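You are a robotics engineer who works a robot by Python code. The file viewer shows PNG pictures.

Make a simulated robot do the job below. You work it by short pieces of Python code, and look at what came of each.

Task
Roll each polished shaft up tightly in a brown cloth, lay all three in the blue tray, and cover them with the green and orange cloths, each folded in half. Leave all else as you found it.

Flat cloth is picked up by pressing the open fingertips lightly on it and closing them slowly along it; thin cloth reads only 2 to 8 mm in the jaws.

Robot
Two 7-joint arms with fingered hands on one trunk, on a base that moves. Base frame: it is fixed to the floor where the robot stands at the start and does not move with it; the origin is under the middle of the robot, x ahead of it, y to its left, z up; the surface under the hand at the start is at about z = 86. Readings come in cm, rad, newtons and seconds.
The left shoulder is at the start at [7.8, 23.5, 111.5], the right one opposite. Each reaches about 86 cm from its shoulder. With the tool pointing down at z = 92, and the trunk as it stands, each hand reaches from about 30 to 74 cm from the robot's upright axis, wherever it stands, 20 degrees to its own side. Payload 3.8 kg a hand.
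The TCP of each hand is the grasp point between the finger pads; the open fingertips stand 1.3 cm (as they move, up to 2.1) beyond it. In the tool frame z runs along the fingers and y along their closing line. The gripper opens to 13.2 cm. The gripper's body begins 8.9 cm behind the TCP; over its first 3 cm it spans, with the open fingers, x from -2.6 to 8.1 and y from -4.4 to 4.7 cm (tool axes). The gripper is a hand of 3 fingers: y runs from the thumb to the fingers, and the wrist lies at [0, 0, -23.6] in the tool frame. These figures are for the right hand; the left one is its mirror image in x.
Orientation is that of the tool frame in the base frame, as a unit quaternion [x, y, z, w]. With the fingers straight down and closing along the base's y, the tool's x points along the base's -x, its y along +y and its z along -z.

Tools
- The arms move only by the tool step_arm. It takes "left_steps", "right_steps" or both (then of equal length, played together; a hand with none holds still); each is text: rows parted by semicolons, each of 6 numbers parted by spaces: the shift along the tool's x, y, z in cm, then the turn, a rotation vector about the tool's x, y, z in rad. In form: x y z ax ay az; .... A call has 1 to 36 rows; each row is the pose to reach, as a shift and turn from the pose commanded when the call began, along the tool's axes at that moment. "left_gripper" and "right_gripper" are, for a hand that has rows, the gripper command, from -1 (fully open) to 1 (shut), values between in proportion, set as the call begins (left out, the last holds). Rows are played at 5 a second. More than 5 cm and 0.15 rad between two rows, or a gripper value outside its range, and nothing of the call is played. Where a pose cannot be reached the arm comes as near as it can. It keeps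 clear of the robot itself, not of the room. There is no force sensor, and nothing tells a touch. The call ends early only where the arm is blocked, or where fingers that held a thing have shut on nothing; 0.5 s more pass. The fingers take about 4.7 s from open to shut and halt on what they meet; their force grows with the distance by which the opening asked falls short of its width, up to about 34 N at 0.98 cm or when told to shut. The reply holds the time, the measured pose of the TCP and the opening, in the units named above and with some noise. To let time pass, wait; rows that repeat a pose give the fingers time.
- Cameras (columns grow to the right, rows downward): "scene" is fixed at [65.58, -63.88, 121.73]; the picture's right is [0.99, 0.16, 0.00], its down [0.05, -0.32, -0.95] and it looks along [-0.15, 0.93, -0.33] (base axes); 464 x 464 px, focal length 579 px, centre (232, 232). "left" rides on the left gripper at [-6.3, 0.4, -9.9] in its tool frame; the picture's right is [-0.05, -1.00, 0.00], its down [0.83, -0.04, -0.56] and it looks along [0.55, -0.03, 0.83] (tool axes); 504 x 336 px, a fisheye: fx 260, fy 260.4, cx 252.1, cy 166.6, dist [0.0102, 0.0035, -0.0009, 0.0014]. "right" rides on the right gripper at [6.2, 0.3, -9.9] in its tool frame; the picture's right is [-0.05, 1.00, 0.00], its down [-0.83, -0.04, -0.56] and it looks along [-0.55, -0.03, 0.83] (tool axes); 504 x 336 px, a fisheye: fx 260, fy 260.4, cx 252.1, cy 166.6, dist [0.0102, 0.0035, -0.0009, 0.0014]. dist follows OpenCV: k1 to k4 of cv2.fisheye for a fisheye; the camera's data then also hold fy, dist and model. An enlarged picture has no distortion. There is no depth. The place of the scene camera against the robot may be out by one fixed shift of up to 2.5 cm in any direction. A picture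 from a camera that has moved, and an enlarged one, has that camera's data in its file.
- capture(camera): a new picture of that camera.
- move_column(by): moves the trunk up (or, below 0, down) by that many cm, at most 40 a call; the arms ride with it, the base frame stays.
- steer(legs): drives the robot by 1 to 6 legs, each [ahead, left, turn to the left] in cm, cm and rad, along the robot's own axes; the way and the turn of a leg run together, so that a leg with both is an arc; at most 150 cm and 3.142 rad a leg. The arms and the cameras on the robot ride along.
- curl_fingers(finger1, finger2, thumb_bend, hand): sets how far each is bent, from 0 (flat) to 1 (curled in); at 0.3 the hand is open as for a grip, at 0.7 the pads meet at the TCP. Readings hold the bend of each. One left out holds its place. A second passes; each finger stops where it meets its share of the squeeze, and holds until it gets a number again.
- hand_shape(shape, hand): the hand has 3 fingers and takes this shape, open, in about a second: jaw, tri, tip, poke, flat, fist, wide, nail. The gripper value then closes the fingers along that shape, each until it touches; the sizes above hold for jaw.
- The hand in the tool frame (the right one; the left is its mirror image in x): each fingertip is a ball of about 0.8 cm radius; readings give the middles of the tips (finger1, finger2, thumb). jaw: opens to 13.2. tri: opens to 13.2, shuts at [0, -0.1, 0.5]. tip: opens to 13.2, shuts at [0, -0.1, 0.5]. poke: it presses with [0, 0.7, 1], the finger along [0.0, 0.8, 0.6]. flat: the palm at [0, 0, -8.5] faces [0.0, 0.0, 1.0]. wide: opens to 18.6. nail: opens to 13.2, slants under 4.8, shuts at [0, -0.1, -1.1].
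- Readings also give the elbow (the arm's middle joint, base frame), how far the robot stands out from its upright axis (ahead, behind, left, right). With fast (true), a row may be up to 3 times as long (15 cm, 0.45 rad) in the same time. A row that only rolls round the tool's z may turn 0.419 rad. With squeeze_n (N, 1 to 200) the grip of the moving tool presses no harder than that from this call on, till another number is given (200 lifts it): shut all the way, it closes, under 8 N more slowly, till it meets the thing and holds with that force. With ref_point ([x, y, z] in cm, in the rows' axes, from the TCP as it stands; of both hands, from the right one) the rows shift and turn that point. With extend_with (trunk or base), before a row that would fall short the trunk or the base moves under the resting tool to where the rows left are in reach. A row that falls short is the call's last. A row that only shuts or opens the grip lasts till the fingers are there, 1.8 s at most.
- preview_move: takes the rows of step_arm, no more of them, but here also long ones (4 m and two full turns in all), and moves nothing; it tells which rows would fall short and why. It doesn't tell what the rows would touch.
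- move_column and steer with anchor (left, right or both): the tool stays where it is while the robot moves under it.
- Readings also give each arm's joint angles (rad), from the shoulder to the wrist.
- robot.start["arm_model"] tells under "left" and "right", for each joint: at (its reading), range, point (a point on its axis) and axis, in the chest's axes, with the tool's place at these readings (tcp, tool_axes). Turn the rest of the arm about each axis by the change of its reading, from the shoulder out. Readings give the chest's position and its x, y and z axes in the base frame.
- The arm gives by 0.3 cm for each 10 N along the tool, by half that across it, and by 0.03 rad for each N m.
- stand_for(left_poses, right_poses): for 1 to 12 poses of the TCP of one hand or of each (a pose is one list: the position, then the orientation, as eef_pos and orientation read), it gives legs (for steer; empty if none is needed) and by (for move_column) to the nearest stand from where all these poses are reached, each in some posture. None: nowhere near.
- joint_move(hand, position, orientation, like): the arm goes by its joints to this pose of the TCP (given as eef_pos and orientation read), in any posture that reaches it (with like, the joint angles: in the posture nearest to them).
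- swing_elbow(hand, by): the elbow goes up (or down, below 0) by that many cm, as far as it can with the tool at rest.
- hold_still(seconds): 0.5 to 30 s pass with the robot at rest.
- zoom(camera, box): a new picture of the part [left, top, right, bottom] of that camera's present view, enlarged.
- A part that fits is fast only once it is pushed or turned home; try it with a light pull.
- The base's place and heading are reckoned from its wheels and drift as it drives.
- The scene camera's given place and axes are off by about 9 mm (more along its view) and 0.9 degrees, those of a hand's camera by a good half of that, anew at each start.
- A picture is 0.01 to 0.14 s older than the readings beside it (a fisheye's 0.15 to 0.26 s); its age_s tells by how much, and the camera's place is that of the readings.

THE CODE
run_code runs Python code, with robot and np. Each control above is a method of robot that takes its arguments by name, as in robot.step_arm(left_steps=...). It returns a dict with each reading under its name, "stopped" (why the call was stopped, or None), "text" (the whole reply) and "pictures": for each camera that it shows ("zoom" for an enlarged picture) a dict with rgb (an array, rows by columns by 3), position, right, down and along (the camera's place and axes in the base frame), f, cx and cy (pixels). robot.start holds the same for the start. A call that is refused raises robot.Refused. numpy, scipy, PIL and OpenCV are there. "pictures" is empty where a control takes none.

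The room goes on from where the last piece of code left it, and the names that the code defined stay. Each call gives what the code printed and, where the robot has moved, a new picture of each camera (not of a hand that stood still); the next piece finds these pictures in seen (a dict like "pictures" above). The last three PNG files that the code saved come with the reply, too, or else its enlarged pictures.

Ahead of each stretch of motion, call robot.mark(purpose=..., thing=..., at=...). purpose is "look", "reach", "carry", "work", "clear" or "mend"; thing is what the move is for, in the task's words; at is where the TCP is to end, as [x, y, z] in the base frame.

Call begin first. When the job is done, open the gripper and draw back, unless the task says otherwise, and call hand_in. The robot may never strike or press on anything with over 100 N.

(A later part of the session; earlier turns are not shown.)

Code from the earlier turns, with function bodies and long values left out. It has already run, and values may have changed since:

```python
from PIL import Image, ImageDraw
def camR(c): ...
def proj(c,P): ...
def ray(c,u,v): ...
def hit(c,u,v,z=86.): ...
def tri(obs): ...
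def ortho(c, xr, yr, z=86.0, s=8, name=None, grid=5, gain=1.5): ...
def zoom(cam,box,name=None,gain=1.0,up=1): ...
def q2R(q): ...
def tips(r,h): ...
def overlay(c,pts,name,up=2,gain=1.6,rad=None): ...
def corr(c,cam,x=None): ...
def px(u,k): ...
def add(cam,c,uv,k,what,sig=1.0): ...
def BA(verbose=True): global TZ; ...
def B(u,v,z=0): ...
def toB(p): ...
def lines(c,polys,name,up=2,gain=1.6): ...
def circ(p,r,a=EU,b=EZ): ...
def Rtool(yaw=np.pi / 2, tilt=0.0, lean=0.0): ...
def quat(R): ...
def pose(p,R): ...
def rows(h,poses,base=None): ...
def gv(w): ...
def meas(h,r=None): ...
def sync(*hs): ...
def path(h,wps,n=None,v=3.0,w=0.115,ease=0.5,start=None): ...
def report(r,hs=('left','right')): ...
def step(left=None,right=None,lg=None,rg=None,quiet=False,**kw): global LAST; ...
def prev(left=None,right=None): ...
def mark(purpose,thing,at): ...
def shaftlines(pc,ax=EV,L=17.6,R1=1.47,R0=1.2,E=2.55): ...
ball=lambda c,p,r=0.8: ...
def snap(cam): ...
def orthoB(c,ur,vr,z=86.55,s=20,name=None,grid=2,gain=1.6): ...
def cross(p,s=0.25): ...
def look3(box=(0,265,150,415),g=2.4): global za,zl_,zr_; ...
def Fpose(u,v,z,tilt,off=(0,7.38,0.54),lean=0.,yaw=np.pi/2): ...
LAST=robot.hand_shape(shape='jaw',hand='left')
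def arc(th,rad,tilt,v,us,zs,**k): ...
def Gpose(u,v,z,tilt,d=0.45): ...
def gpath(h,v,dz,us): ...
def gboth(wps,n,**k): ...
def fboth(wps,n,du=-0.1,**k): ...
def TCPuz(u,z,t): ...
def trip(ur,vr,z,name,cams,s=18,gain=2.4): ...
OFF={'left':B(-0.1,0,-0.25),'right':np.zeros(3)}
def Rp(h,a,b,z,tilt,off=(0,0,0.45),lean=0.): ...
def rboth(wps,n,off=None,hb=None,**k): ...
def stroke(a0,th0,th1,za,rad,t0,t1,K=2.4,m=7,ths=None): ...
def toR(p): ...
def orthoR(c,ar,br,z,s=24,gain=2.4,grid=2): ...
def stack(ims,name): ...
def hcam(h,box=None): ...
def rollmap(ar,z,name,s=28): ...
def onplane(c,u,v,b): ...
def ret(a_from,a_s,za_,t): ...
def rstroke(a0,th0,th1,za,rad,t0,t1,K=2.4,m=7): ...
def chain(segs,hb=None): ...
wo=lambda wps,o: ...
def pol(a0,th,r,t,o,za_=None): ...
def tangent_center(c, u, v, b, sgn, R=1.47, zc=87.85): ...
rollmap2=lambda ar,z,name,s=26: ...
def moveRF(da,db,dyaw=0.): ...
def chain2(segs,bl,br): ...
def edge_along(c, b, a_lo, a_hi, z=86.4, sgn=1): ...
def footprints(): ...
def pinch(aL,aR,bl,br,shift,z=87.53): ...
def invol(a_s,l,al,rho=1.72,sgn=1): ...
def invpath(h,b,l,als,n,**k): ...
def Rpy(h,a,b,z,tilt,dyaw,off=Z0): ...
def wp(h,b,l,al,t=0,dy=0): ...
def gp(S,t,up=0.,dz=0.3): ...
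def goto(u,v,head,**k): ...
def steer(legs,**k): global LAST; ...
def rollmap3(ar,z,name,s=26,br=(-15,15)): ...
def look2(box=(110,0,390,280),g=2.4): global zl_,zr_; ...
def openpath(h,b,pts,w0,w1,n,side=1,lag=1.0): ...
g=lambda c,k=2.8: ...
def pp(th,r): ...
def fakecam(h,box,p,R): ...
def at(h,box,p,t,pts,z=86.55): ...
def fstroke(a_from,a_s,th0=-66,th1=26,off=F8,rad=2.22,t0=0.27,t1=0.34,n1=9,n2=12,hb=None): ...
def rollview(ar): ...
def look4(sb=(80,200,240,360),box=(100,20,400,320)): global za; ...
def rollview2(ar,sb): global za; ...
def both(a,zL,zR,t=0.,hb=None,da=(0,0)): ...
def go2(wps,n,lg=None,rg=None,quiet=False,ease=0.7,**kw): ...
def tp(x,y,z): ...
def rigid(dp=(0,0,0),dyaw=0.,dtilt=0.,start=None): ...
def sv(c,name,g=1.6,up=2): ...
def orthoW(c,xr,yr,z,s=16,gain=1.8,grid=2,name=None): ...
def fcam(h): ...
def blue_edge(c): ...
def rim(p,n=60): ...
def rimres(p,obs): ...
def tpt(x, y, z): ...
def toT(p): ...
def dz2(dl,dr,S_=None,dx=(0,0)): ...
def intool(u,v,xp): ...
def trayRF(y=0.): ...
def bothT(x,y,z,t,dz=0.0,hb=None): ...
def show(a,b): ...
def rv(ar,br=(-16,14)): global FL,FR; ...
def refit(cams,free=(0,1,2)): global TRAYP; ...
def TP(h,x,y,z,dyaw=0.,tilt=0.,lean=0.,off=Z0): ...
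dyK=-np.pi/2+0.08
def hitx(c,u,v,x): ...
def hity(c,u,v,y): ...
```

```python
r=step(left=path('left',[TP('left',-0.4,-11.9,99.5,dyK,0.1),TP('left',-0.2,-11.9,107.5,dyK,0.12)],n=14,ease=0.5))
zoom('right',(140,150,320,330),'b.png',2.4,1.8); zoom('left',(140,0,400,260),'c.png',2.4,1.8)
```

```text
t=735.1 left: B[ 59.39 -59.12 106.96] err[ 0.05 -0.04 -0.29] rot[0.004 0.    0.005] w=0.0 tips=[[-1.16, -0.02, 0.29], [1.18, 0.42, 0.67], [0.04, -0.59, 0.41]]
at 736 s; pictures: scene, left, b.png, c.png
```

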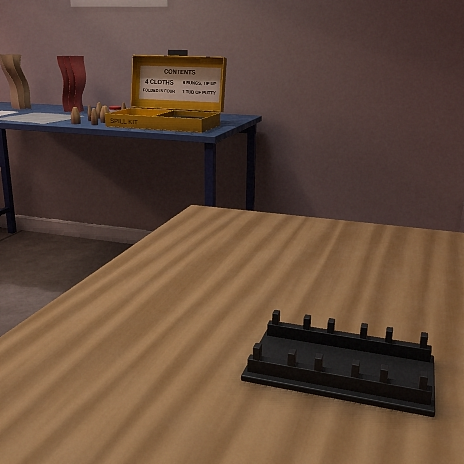

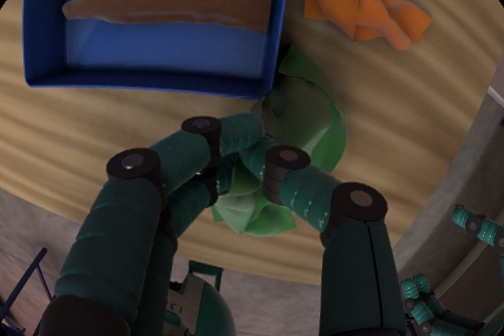

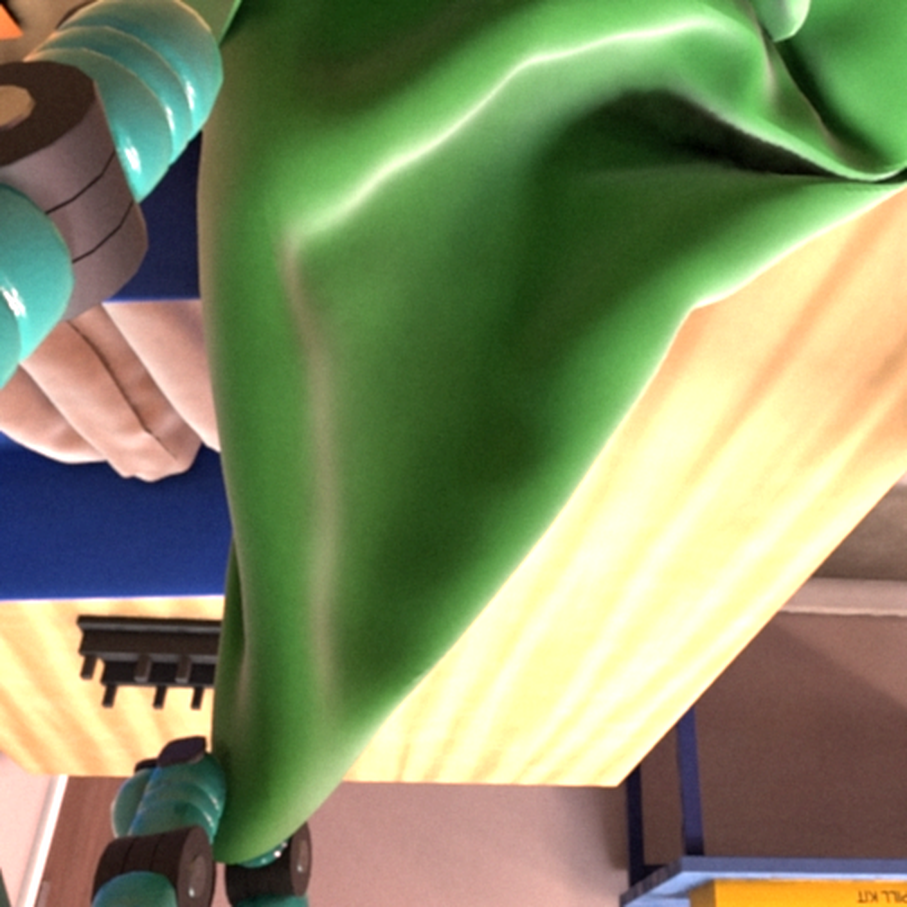

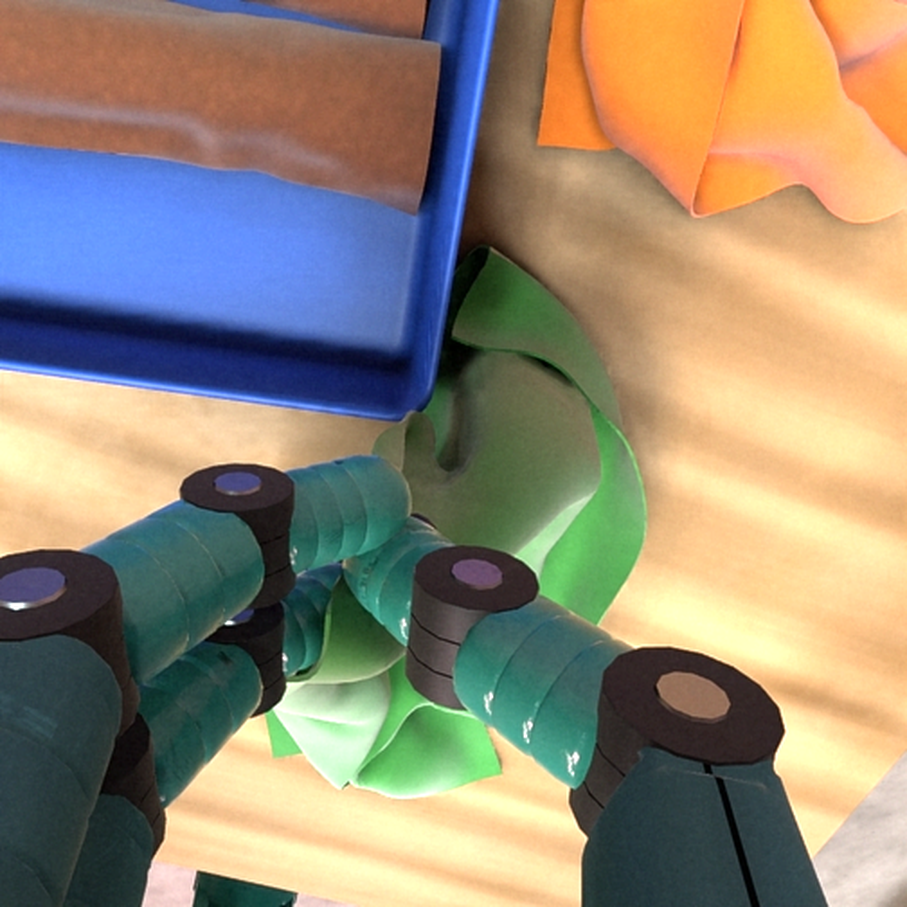

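```python
mark('work','green cloth, shake it out by its corner',TP('left',-12,-3,127)[0])
PL=path('left',[TP('left',-6,-11,115,-1.0,0.25),TP('left',-11,-7,122,-0.4,0.5),TP('left',-12,-3,127,0,0.7)],n=20,ease=0.7)
t_=prev(PL)
if 'every row is in reach' in t_:
    r=step(left=PL)
    GR=hcam('right',(130,90,376,336)); sv(GR,'a.png',2.0,2); zoom('left',(60,0,396,336),'b.png',1.8,1.8)
```

```text
every row is in reach
t=740.1 left: B[ 45.84 -52.88 126.73] err[-0.08 -0.   -0.02] rot[ 0.002 -0.002  0.003] w=0.0 tips=[[-1.21, 0.34, 0.39], [1.19, 0.2, 0.49], [0.02, -0.61, 0.25]]
at 740 s; pictures: scene, left, a.png, b.png
```

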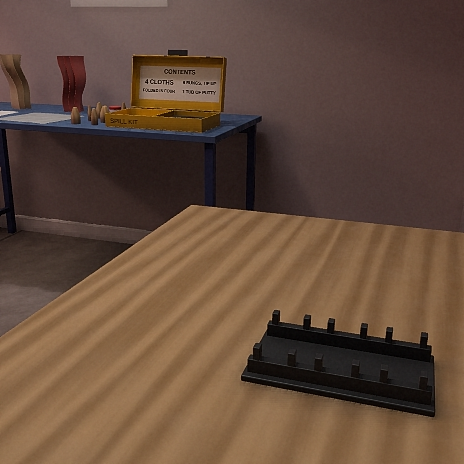

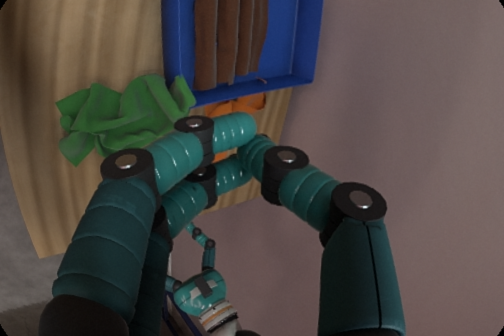

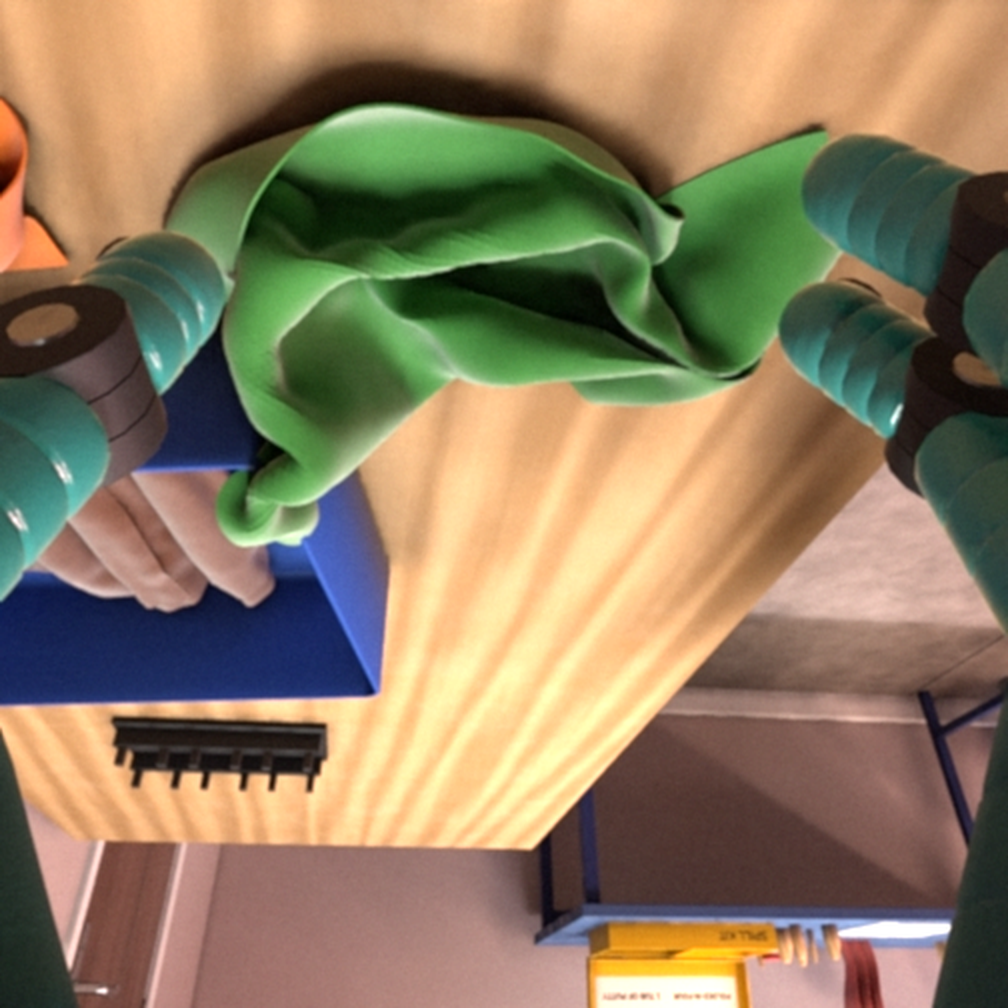

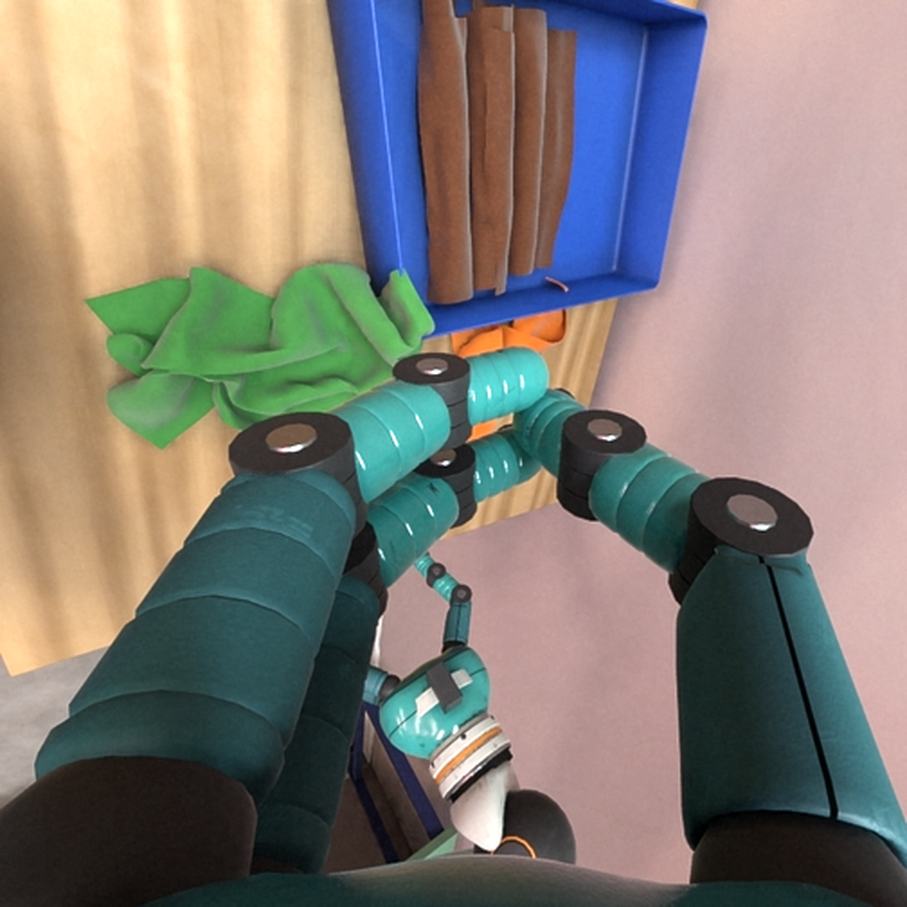

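```python
GL=hcam('left',(50,55,210,175)); sv(GL,'a.png',1.6,2)
c=hcam('left',(150,60,210,120)); sv(c,'b.png',1.6,2)
c=hcam('right',(180,165,260,245)); sv(c,'c.png',2.0,2)
print(LAST['text'])
```

```text
t: 740.1
left_eef_pos: [36.59, -59.66, 126.73]
left_orientation: [0.681, -0.647, 0.236, -0.25]
left_grip_width: 0.0
left_shape: jaw
left_bend: [0.72, 0.72, 0.71]
left_fingertips: [[-1.21, 0.34, 0.39], [1.19, 0.2, 0.49], [0.02, -0.61, 0.25]]
left_joint angles: [2.829, 0.703, -1.384, 1.569, -1.398, 1.695, 1.48]
left_elbow: [18.3, -31.49, 138.0]
right_eef_pos: [40.23, -89.54, 103.99]
right_orientation: [0.719, -0.683, -0.089, -0.088]
right_grip_width: 8.15
right_shape: jaw
right_bend: [0.46, 0.46, 0.45]
right_fingertips: [[1.23, 4.78, 0.51], [-1.17, 4.75, 0.52], [0.0, -4.88, 0.32]]
right_joint angles: [1.812, 1.662, -1.07, 1.679, 2.058, -1.676, -2.616]
right_elbow: [14.19, -107.7, 119.29]
left joints allow a turn about the tool's z of: [4.363, -1.571]
trunk travel left (down, up): [-40.5, 7.7]
robot x, y, heading: [-8.28, -56.08, 0.035]
stands out: [55.0, 28.0, 31.0, 59.0]
chest position: [-5.19, -56.31, 110.51]
chest axes: [[0.9179, 0.0339, -0.3953], [-0.0369, 0.9993, 0.0001], [0.395, 0.0145, 0.9186]]
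at 740 s; pictures: a.png, b.png, c.png
```

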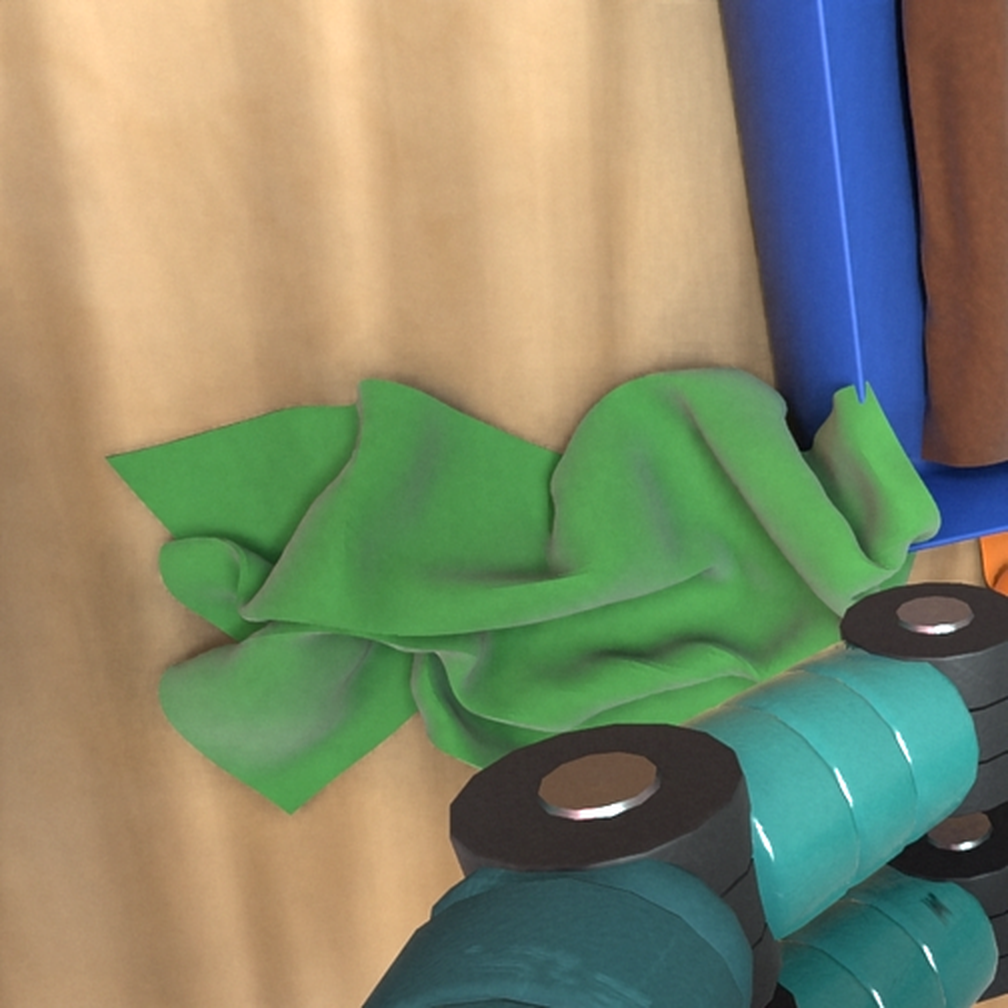

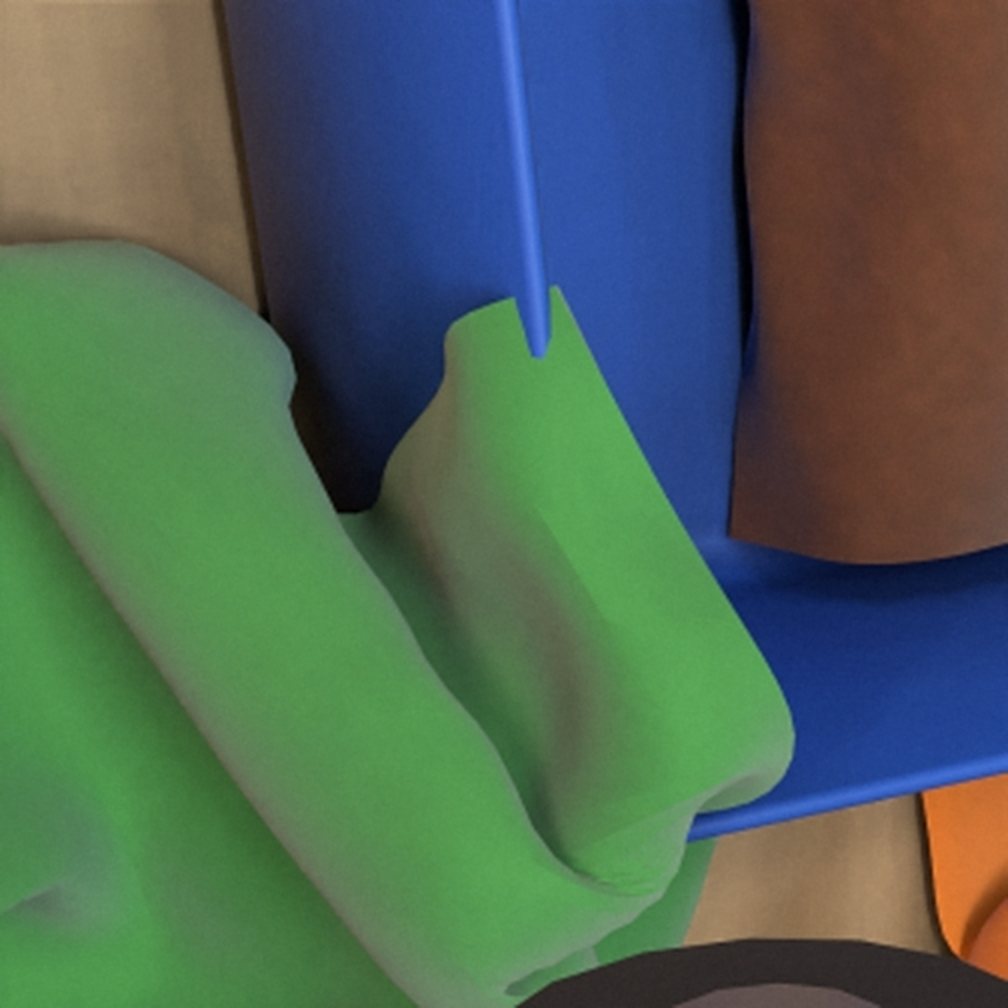

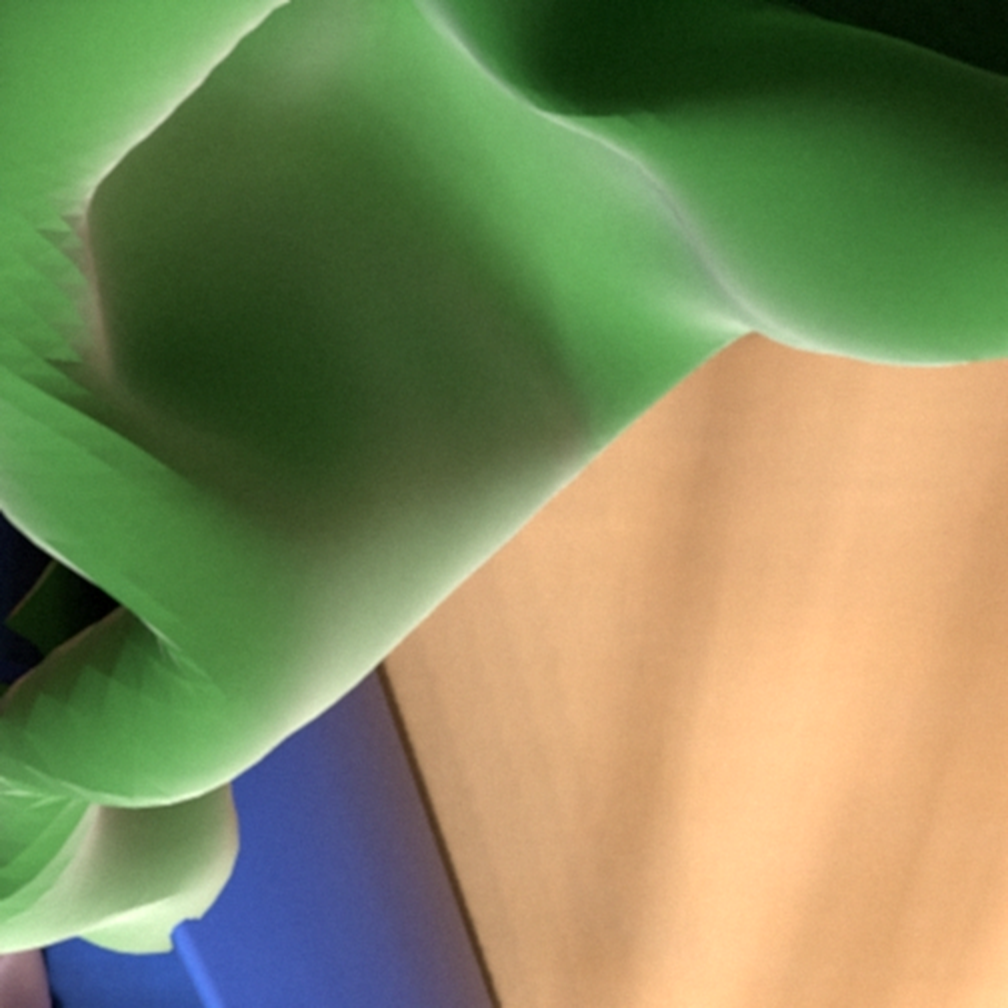

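```python
for k,(u,v) in dict(K2=(106,457),K2a=(300,405),K2b=(170,540),K3=(291,812),K3a=(410,715),K3b=(175,725)).items(): print(k,toT(hit(GL,u/2,v/2,86.55)).round(2))
print('K3 from right',toT(hit(GR,826/2,131/2,86.6)).round(2))
a_=orthoR(GL,(-31,5),(-28,0),86.7,s=24,gain=1.6); b_=orthoR(GR,(-31,5),(-28,0),86.7,s=24,gain=2.0)
W_=Image.new('RGB',(a_.width*2,a_.height)); W_.paste(a_,(0,0)); W_.paste(b_,(a_.width,0)); W_.save('a.png')
print(toT(B(26,-60)),toT(B(26,-80)))
```

```text
K2 [-21.33  -9.43  86.55]
K2a [-16.03  -8.51  86.55]
K2b [-20.76 -12.23  86.55]
K3 [-20.97 -22.98  86.55]
K3a [-16.25 -20.27  86.55]
K3b [-22.87 -18.53  86.55]
K3 from right [-21.43 -22.26  86.6 ]
[-33.07502062  -5.71620189   0.        ] [-37.31013796 -25.26265377   0.        ]
at 740 s; pictures: a.png
```

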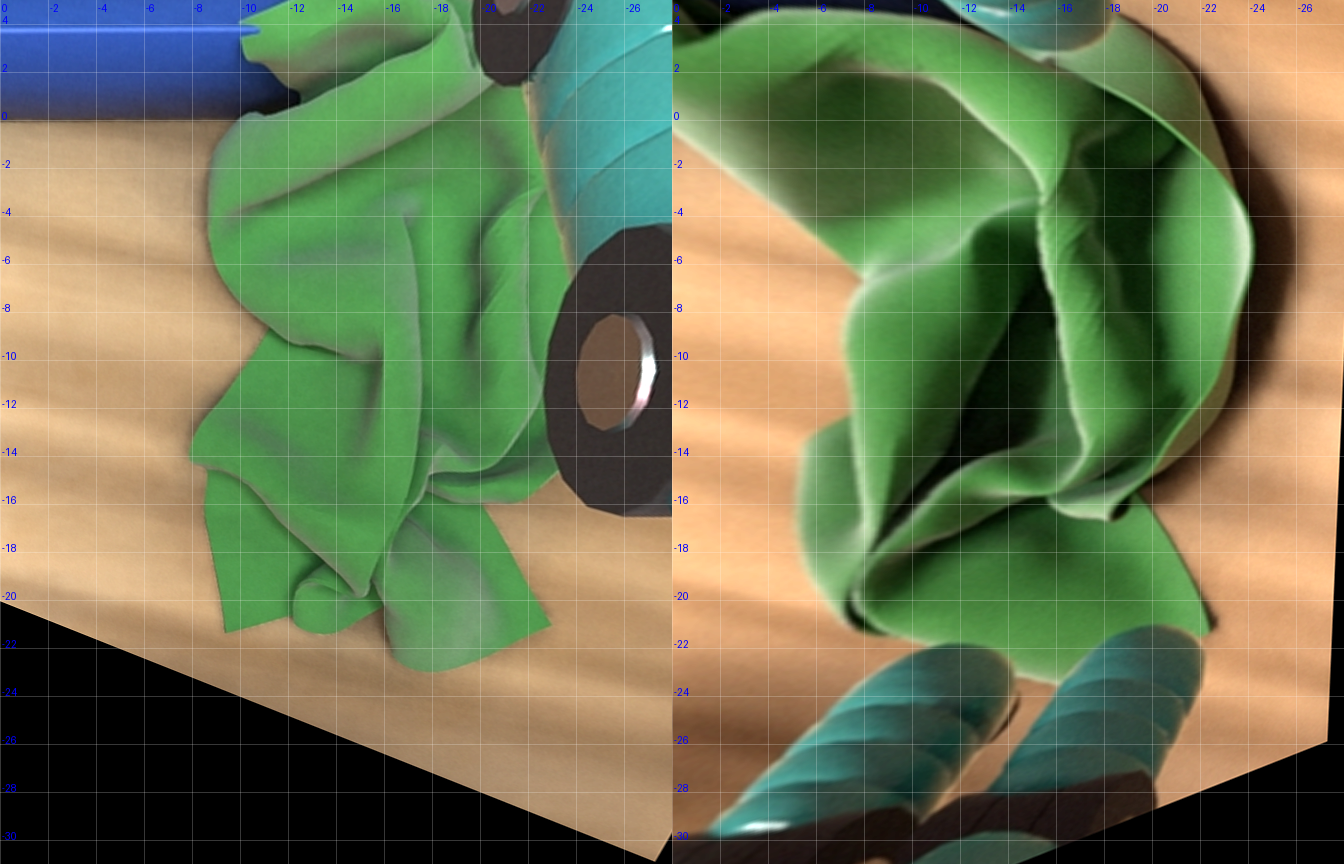

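```python
PL=path('left',[TP('left',-17,-3,110,0,0.3),TP('left',-19,-4.5,98,0,0.0)],n=17,ease=0.7)
PR=path('right',[TP('right',-17,-24,97,0.3,0,0.06),TP('right',-19.4,-19.9,92,0.45),TP('right',-19.3,-19.8,89.6,0.45)],n=17,ease=0.7)
t_=prev(PL,PR)
def foot(h,cam,box,name,g=2.0,z=86.55):
    c=hcam(cam,box); T_=tips(LAST,h)-OFF[h]
    lines(c,[cross(np.array([p[0],p[1],z])) for p in T_],name,2,g); print(h,toT(T_).round(2).tolist()); return c
if 'every row is in reach' in t_:
    mark('reach','green cloth, its right corner',TP('right',-19.3,-19.8,87.55)[0])
    r=step(PL,PR,lg=gv(2.8),rg=gv(3.0))
    foot('right','right',(150,20,380,250),'a.png',2.2); foot('right','left',(130,60,370,300),'b.png',1.8)
```

```text
every row is in reach
t=744.0 left: B[ 39.35 -55.86  97.71] err[-0.05 -0.03 -0.04] rot[ 0.    -0.003  0.002] w=2.86 tips=[[-1.26, 2.16, 0.54], [1.26, 2.13, 0.63], [-0.01, -2.37, 0.4]]
t=744.0 right: B[ 42.39 -70.85  89.59] err[-0.05 -0.   -0.01] rot[ 0.003 -0.002 -0.002] w=3.02 tips=[[1.24, 2.27, 0.44], [-1.22, 2.34, 0.51], [0.03, -2.44, 0.26]]
right [[-20.86, -21.89, 89.14], [-21.99, -19.7, 89.07], [-17.14, -18.76, 89.34]]
right [[-20.86, -21.89, 89.14], [-21.99, -19.7, 89.07], [-17.14, -18.76, 89.34]]
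at 744 s; pictures: scene, right, left, a.png, b.png
```

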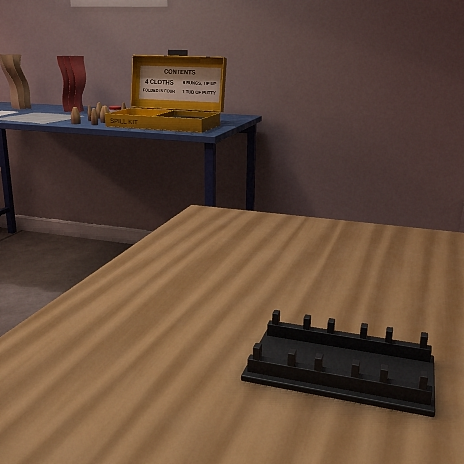

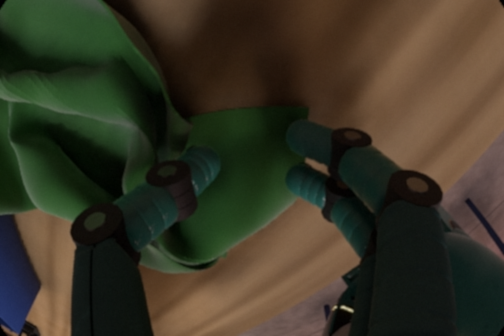

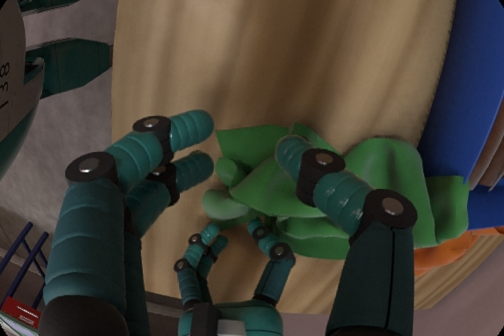

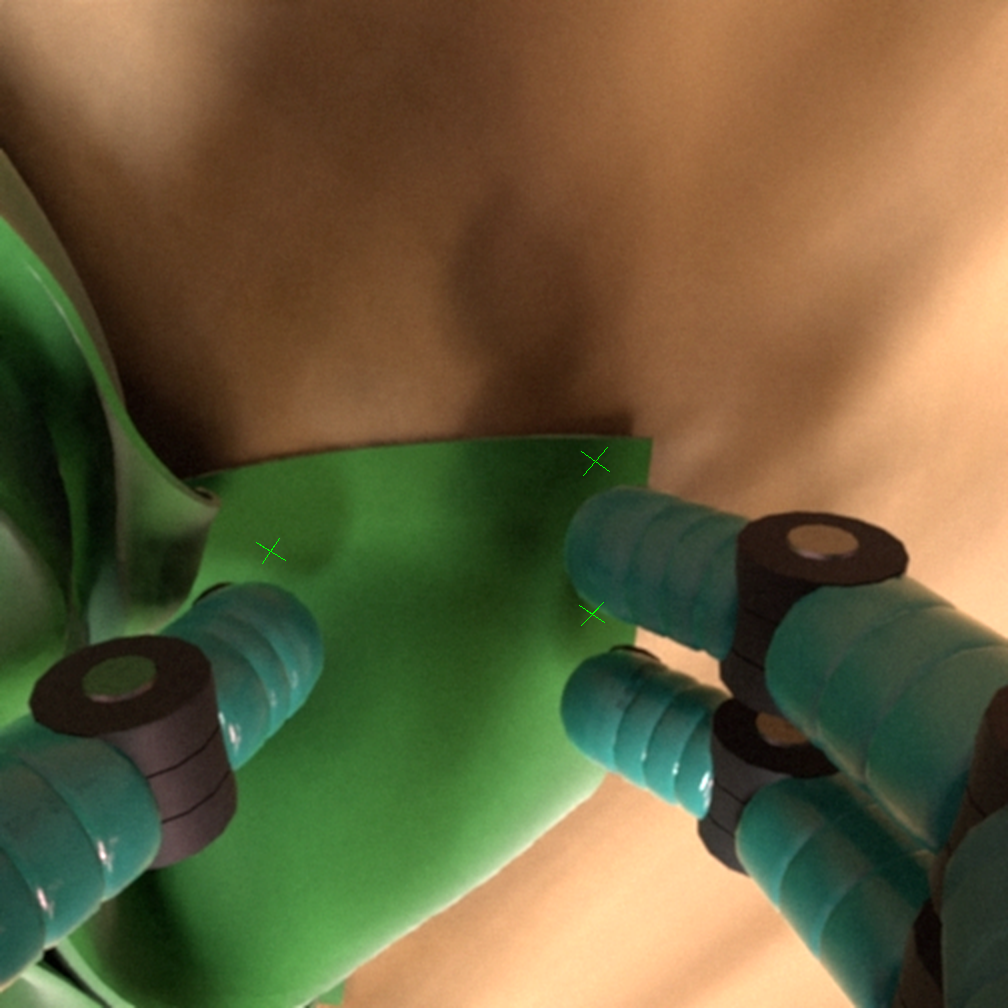

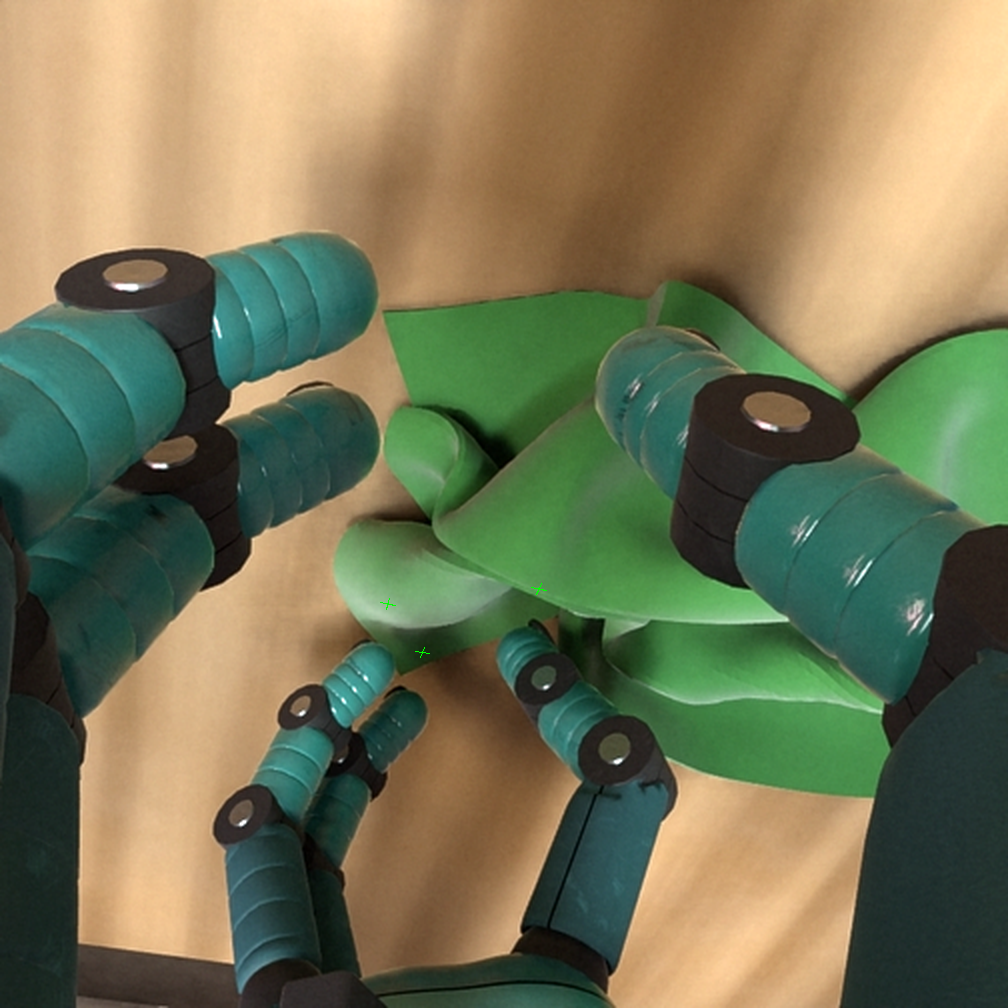

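```python
def pinch1(h,x,y,dy,z,shift,n=9,sq=8,t=0.,pre=4):
    d=np.array([np.cos(dy),np.sin(dy)])*shift
    step(**{h:path(h,[TP(h,x,y,z,dy,t)],n=pre,ease=1)})
    e=TP(h,x+d[0],y+d[1],z,dy,t)
    step(**{h:path(h,[e],n=n-1,ease=0)+[e],('lg' if h=='left' else 'rg'):1},squeeze_n=sq)
    return x+d[0],y+d[1]
x_,y_=pinch1('right',-19.45,-19.4,0.45,87.55,1.2)
mark('work','green cloth, spread it out',TP('right',-19,-31,93)[0])
r=step(right=path('right',[TP('right',x_-0.6,y_-1.5,90.5,0.42),TP('right',-19,-28,92.5,0.25)],n=9,ease=0.8))
zoom('right',(150,20,380,250),'a.png',2.2,1.8); zoom('left',(130,60,370,300),'b.png',1.8,2)
```

```text
t=745.1 right: B[ 42.2  -70.54  87.82] err[-0.02 -0.05  0.27] rot[ 0.002 -0.004 -0.004] w=3.06 tips=[[1.24, 2.27, 0.44], [-1.22, 2.34, 0.51], [0.03, -2.29, 0.41]]
t=747.3 right: B[ 43.15 -69.73  87.87] err[-0.01  0.02  0.32] rot[ 0.004 -0.005 -0.002] w=0.0 tips=[[1.22, 0.47, 0.62], [-1.25, 0.52, 0.55], [0.01, -0.83, 0.39]]
t=749.5 right: B[ 44.44 -78.77  92.51] err[-0.03  0.03  0.01] rot[ 0.003 -0.002  0.002] w=0.0 tips=[[1.13, 0.45, 0.5], [-1.16, 0.52, 0.6], [0.07, -0.77, 0.45]]
at 750 s; pictures: scene, right, a.png, b.png
```

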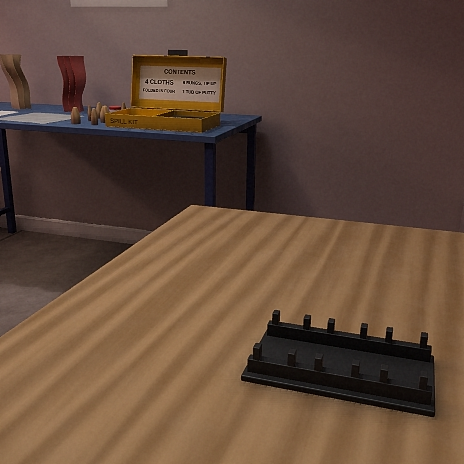

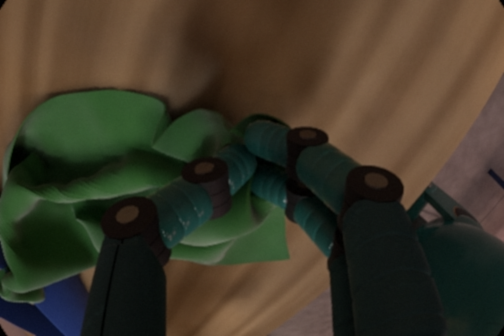

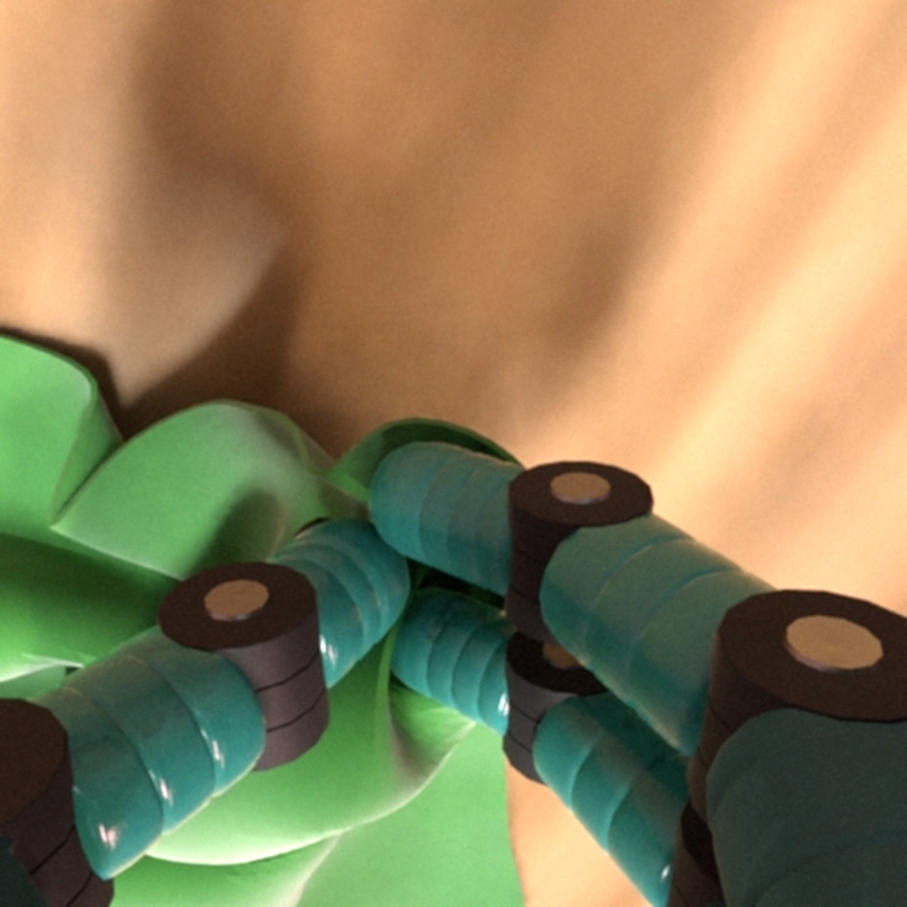

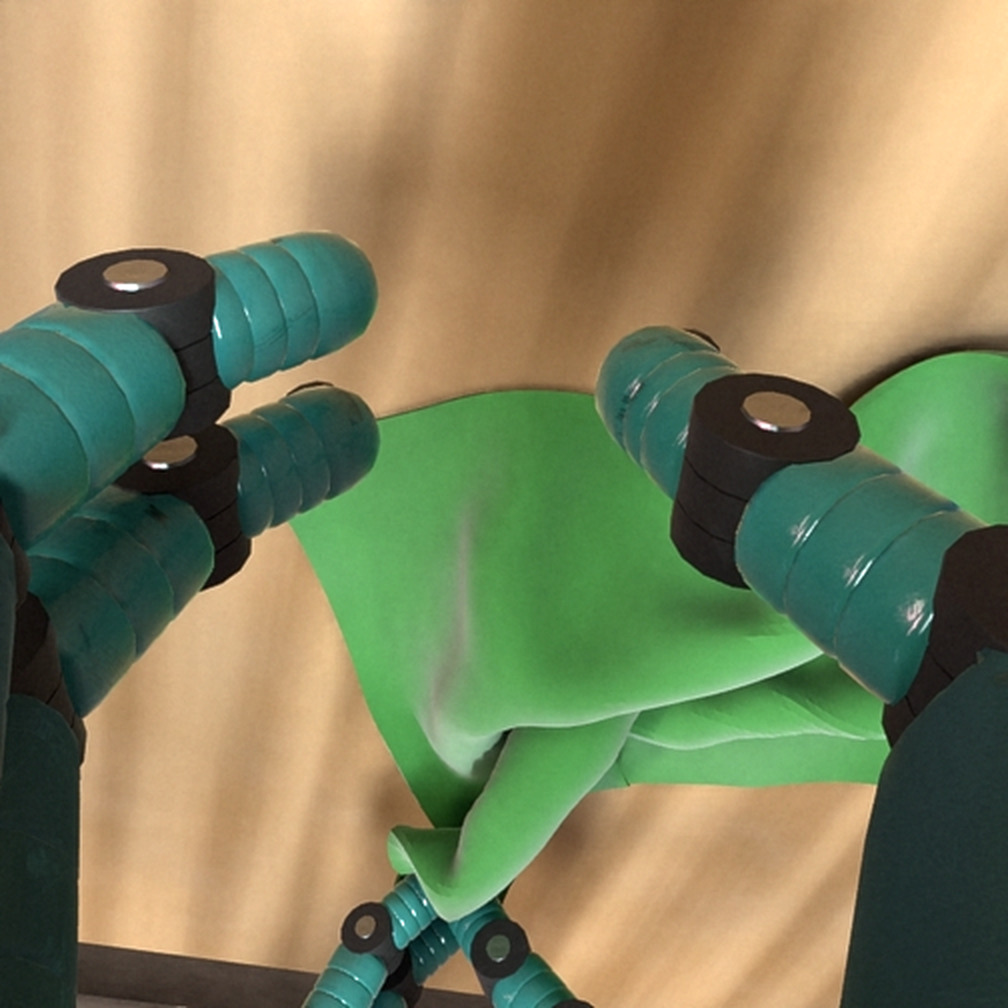

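```python
cl=hcam('left',(130,60,370,300)); cr=hcam('right',(150,150,336,336))
a_=orthoR(cl,(-29,-7),(-30,-6),86.6,s=26,gain=1.7,grid=1); b_=orthoR(cr,(-29,-7),(-30,-6),86.6,s=26,gain=2.0,grid=1)
W_=Image.new('RGB',(a_.width*2,a_.height)); W_.paste(a_,(0,0)); W_.paste(b_,(a_.width,0)); W_.save('a.png')
```

```text
at 750 s; pictures: a.png
```

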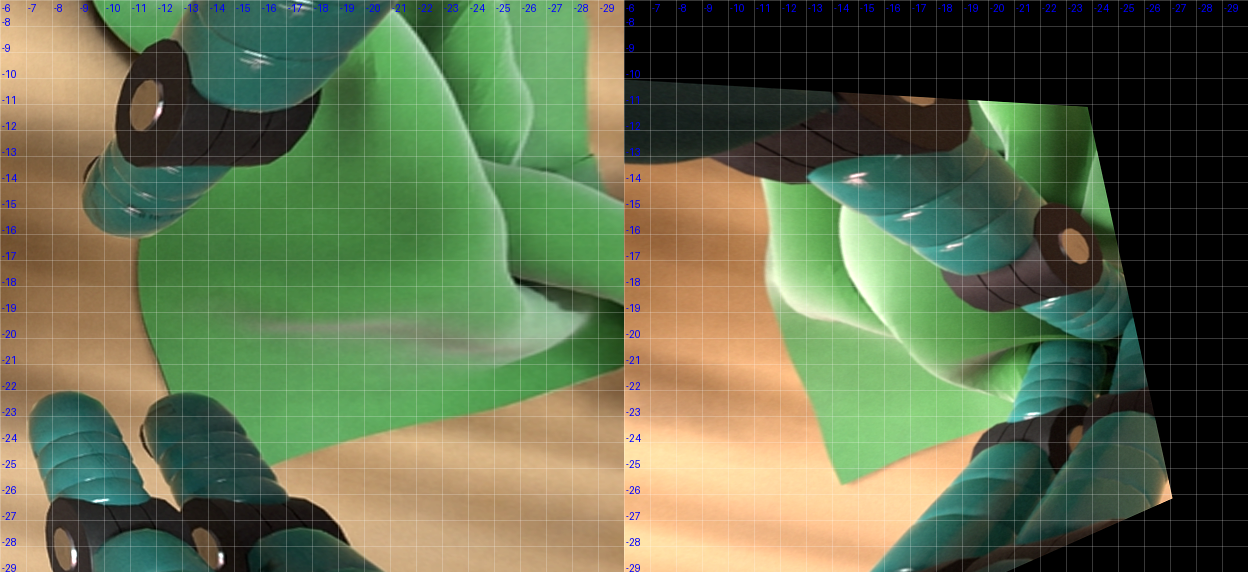

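```python
PL=path('left',[TP('left',-21.3,-12.8,93.5,0.25),TP('left',-21.9,-14.9,89.6,0.32)],n=9,ease=0.8)
t_=prev(PL)
if 'every row is in reach' in t_:
    mark('reach','green cloth, its left corner',TP('left',-21.9,-14.9,87.35)[0])
    r=step(PL,lg=gv(3.5))
    foot('left','left',(125,20,355,250),'a.png',2.2)
```

```text
every row is in reach
t=751.8 left: B[ 38.72 -66.61  89.38] err[-0.05 -0.    0.03] rot[0.003 0.001 0.003] w=3.51 tips=[[-1.18, 2.49, 0.54], [1.21, 2.69, 0.55], [0.03, -2.59, 0.45]]
left [[-24.68, -14.56, 89.09], [-24.11, -16.89, 89.08], [-19.48, -14.1, 89.18]]
at 752 s; pictures: scene, left, a.png
```

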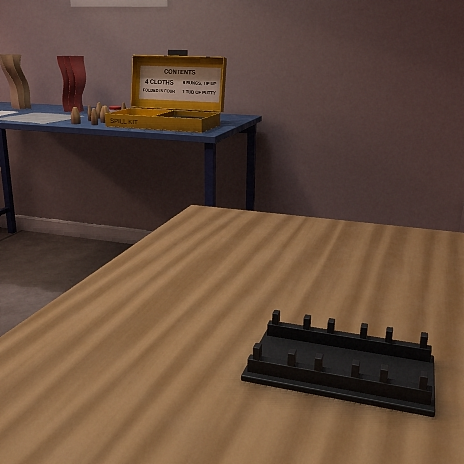

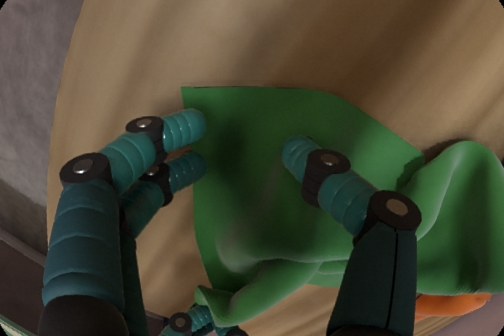

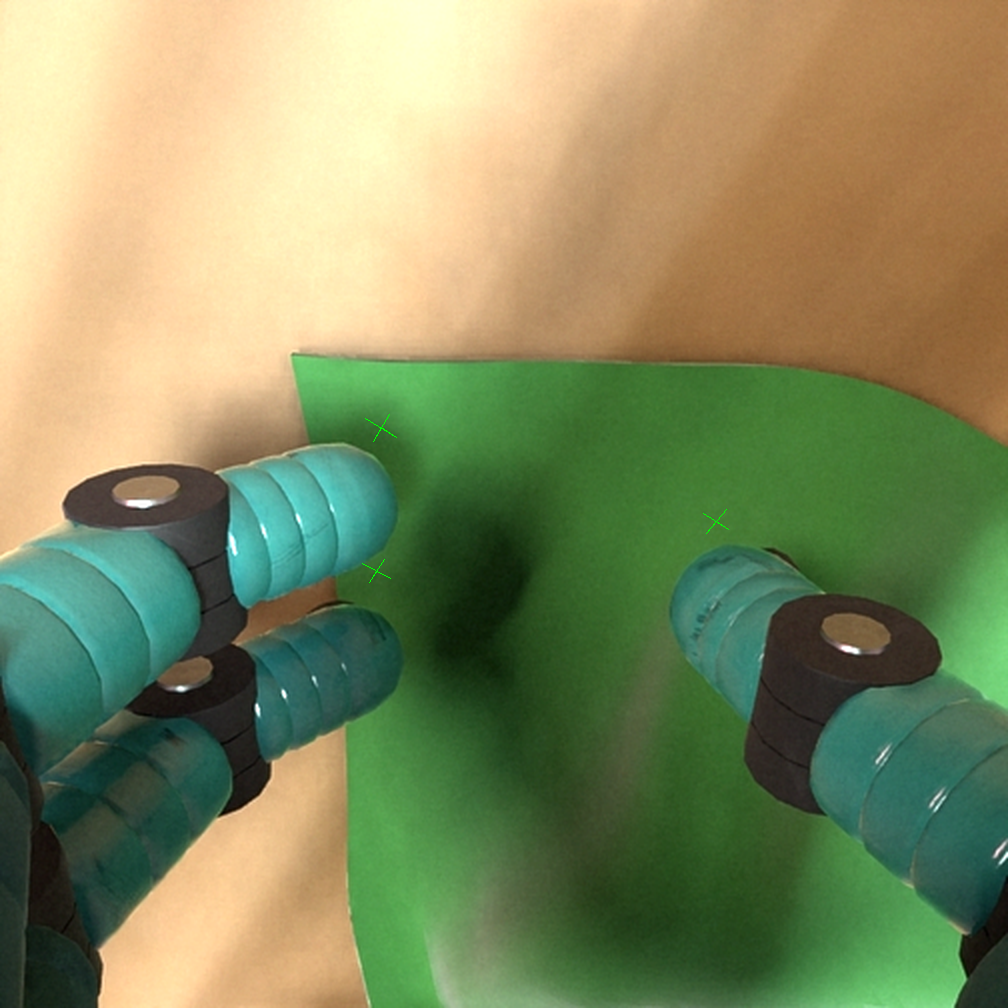

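```python
x_,y_=pinch1('left',-22.0,-14.9,0.36,87.38,1.4,n=10)
mark('work','green cloth, spread it out',TP('right',-15,-26,100)[0])
PL=path('left',[TP('left',x_+0.3,y_+0.7,91.5,0.3),TP('left',-16,-10,100,0.0)],n=11,ease=0.8)
PR=path('right',[TP('right',-18,-27.5,94,0.2),TP('right',-16,-26,100,0.0)],n=11,ease=0.8)
r=step(PL,PR)
FL,FR=fcam('left'),fcam('right'); zoom('left',(100,20,416,336),'a.png',1.8,2); zoom('right',(80,20,396,336),'b.png',2.0,2)
```

```text
t=752.9 left: B[ 38.59 -66.68  87.35] err[-0.08 -0.05  0.22] rot[-0.001  0.003  0.001] w=3.52 tips=[[-1.18, 2.49, 0.54], [1.19, 2.46, 0.55], [0.03, -2.59, 0.45]]
t=755.4 left: B[ 39.76 -65.93  87.26] err[-0.08 -0.06  0.13] rot[-0.001  0.003  0.001] w=0.49 tips=[[-1.24, 0.87, 0.4], [1.16, 0.79, 0.37], [-0.03, -0.63, 0.21]]
t=758.1 left: B[ 43.43 -60.56  99.76] err[-0.06  0.01  0.01] rot[-0.001 -0.004  0.003] w=0.42 tips=[[-1.19, 0.81, 0.34], [1.16, 0.79, 0.37], [-0.02, -0.65, 0.15]]
t=758.1 right: B[ 46.93 -76.19 100.02] err[-0.05  0.02  0.02] rot[ 0.    -0.003  0.004] w=0.0 tips=[[1.13, 0.45, 0.5], [-1.16, 0.52, 0.6], [0.07, -0.77, 0.45]]
at 758 s; pictures: scene, right, left, a.png, b.png
```

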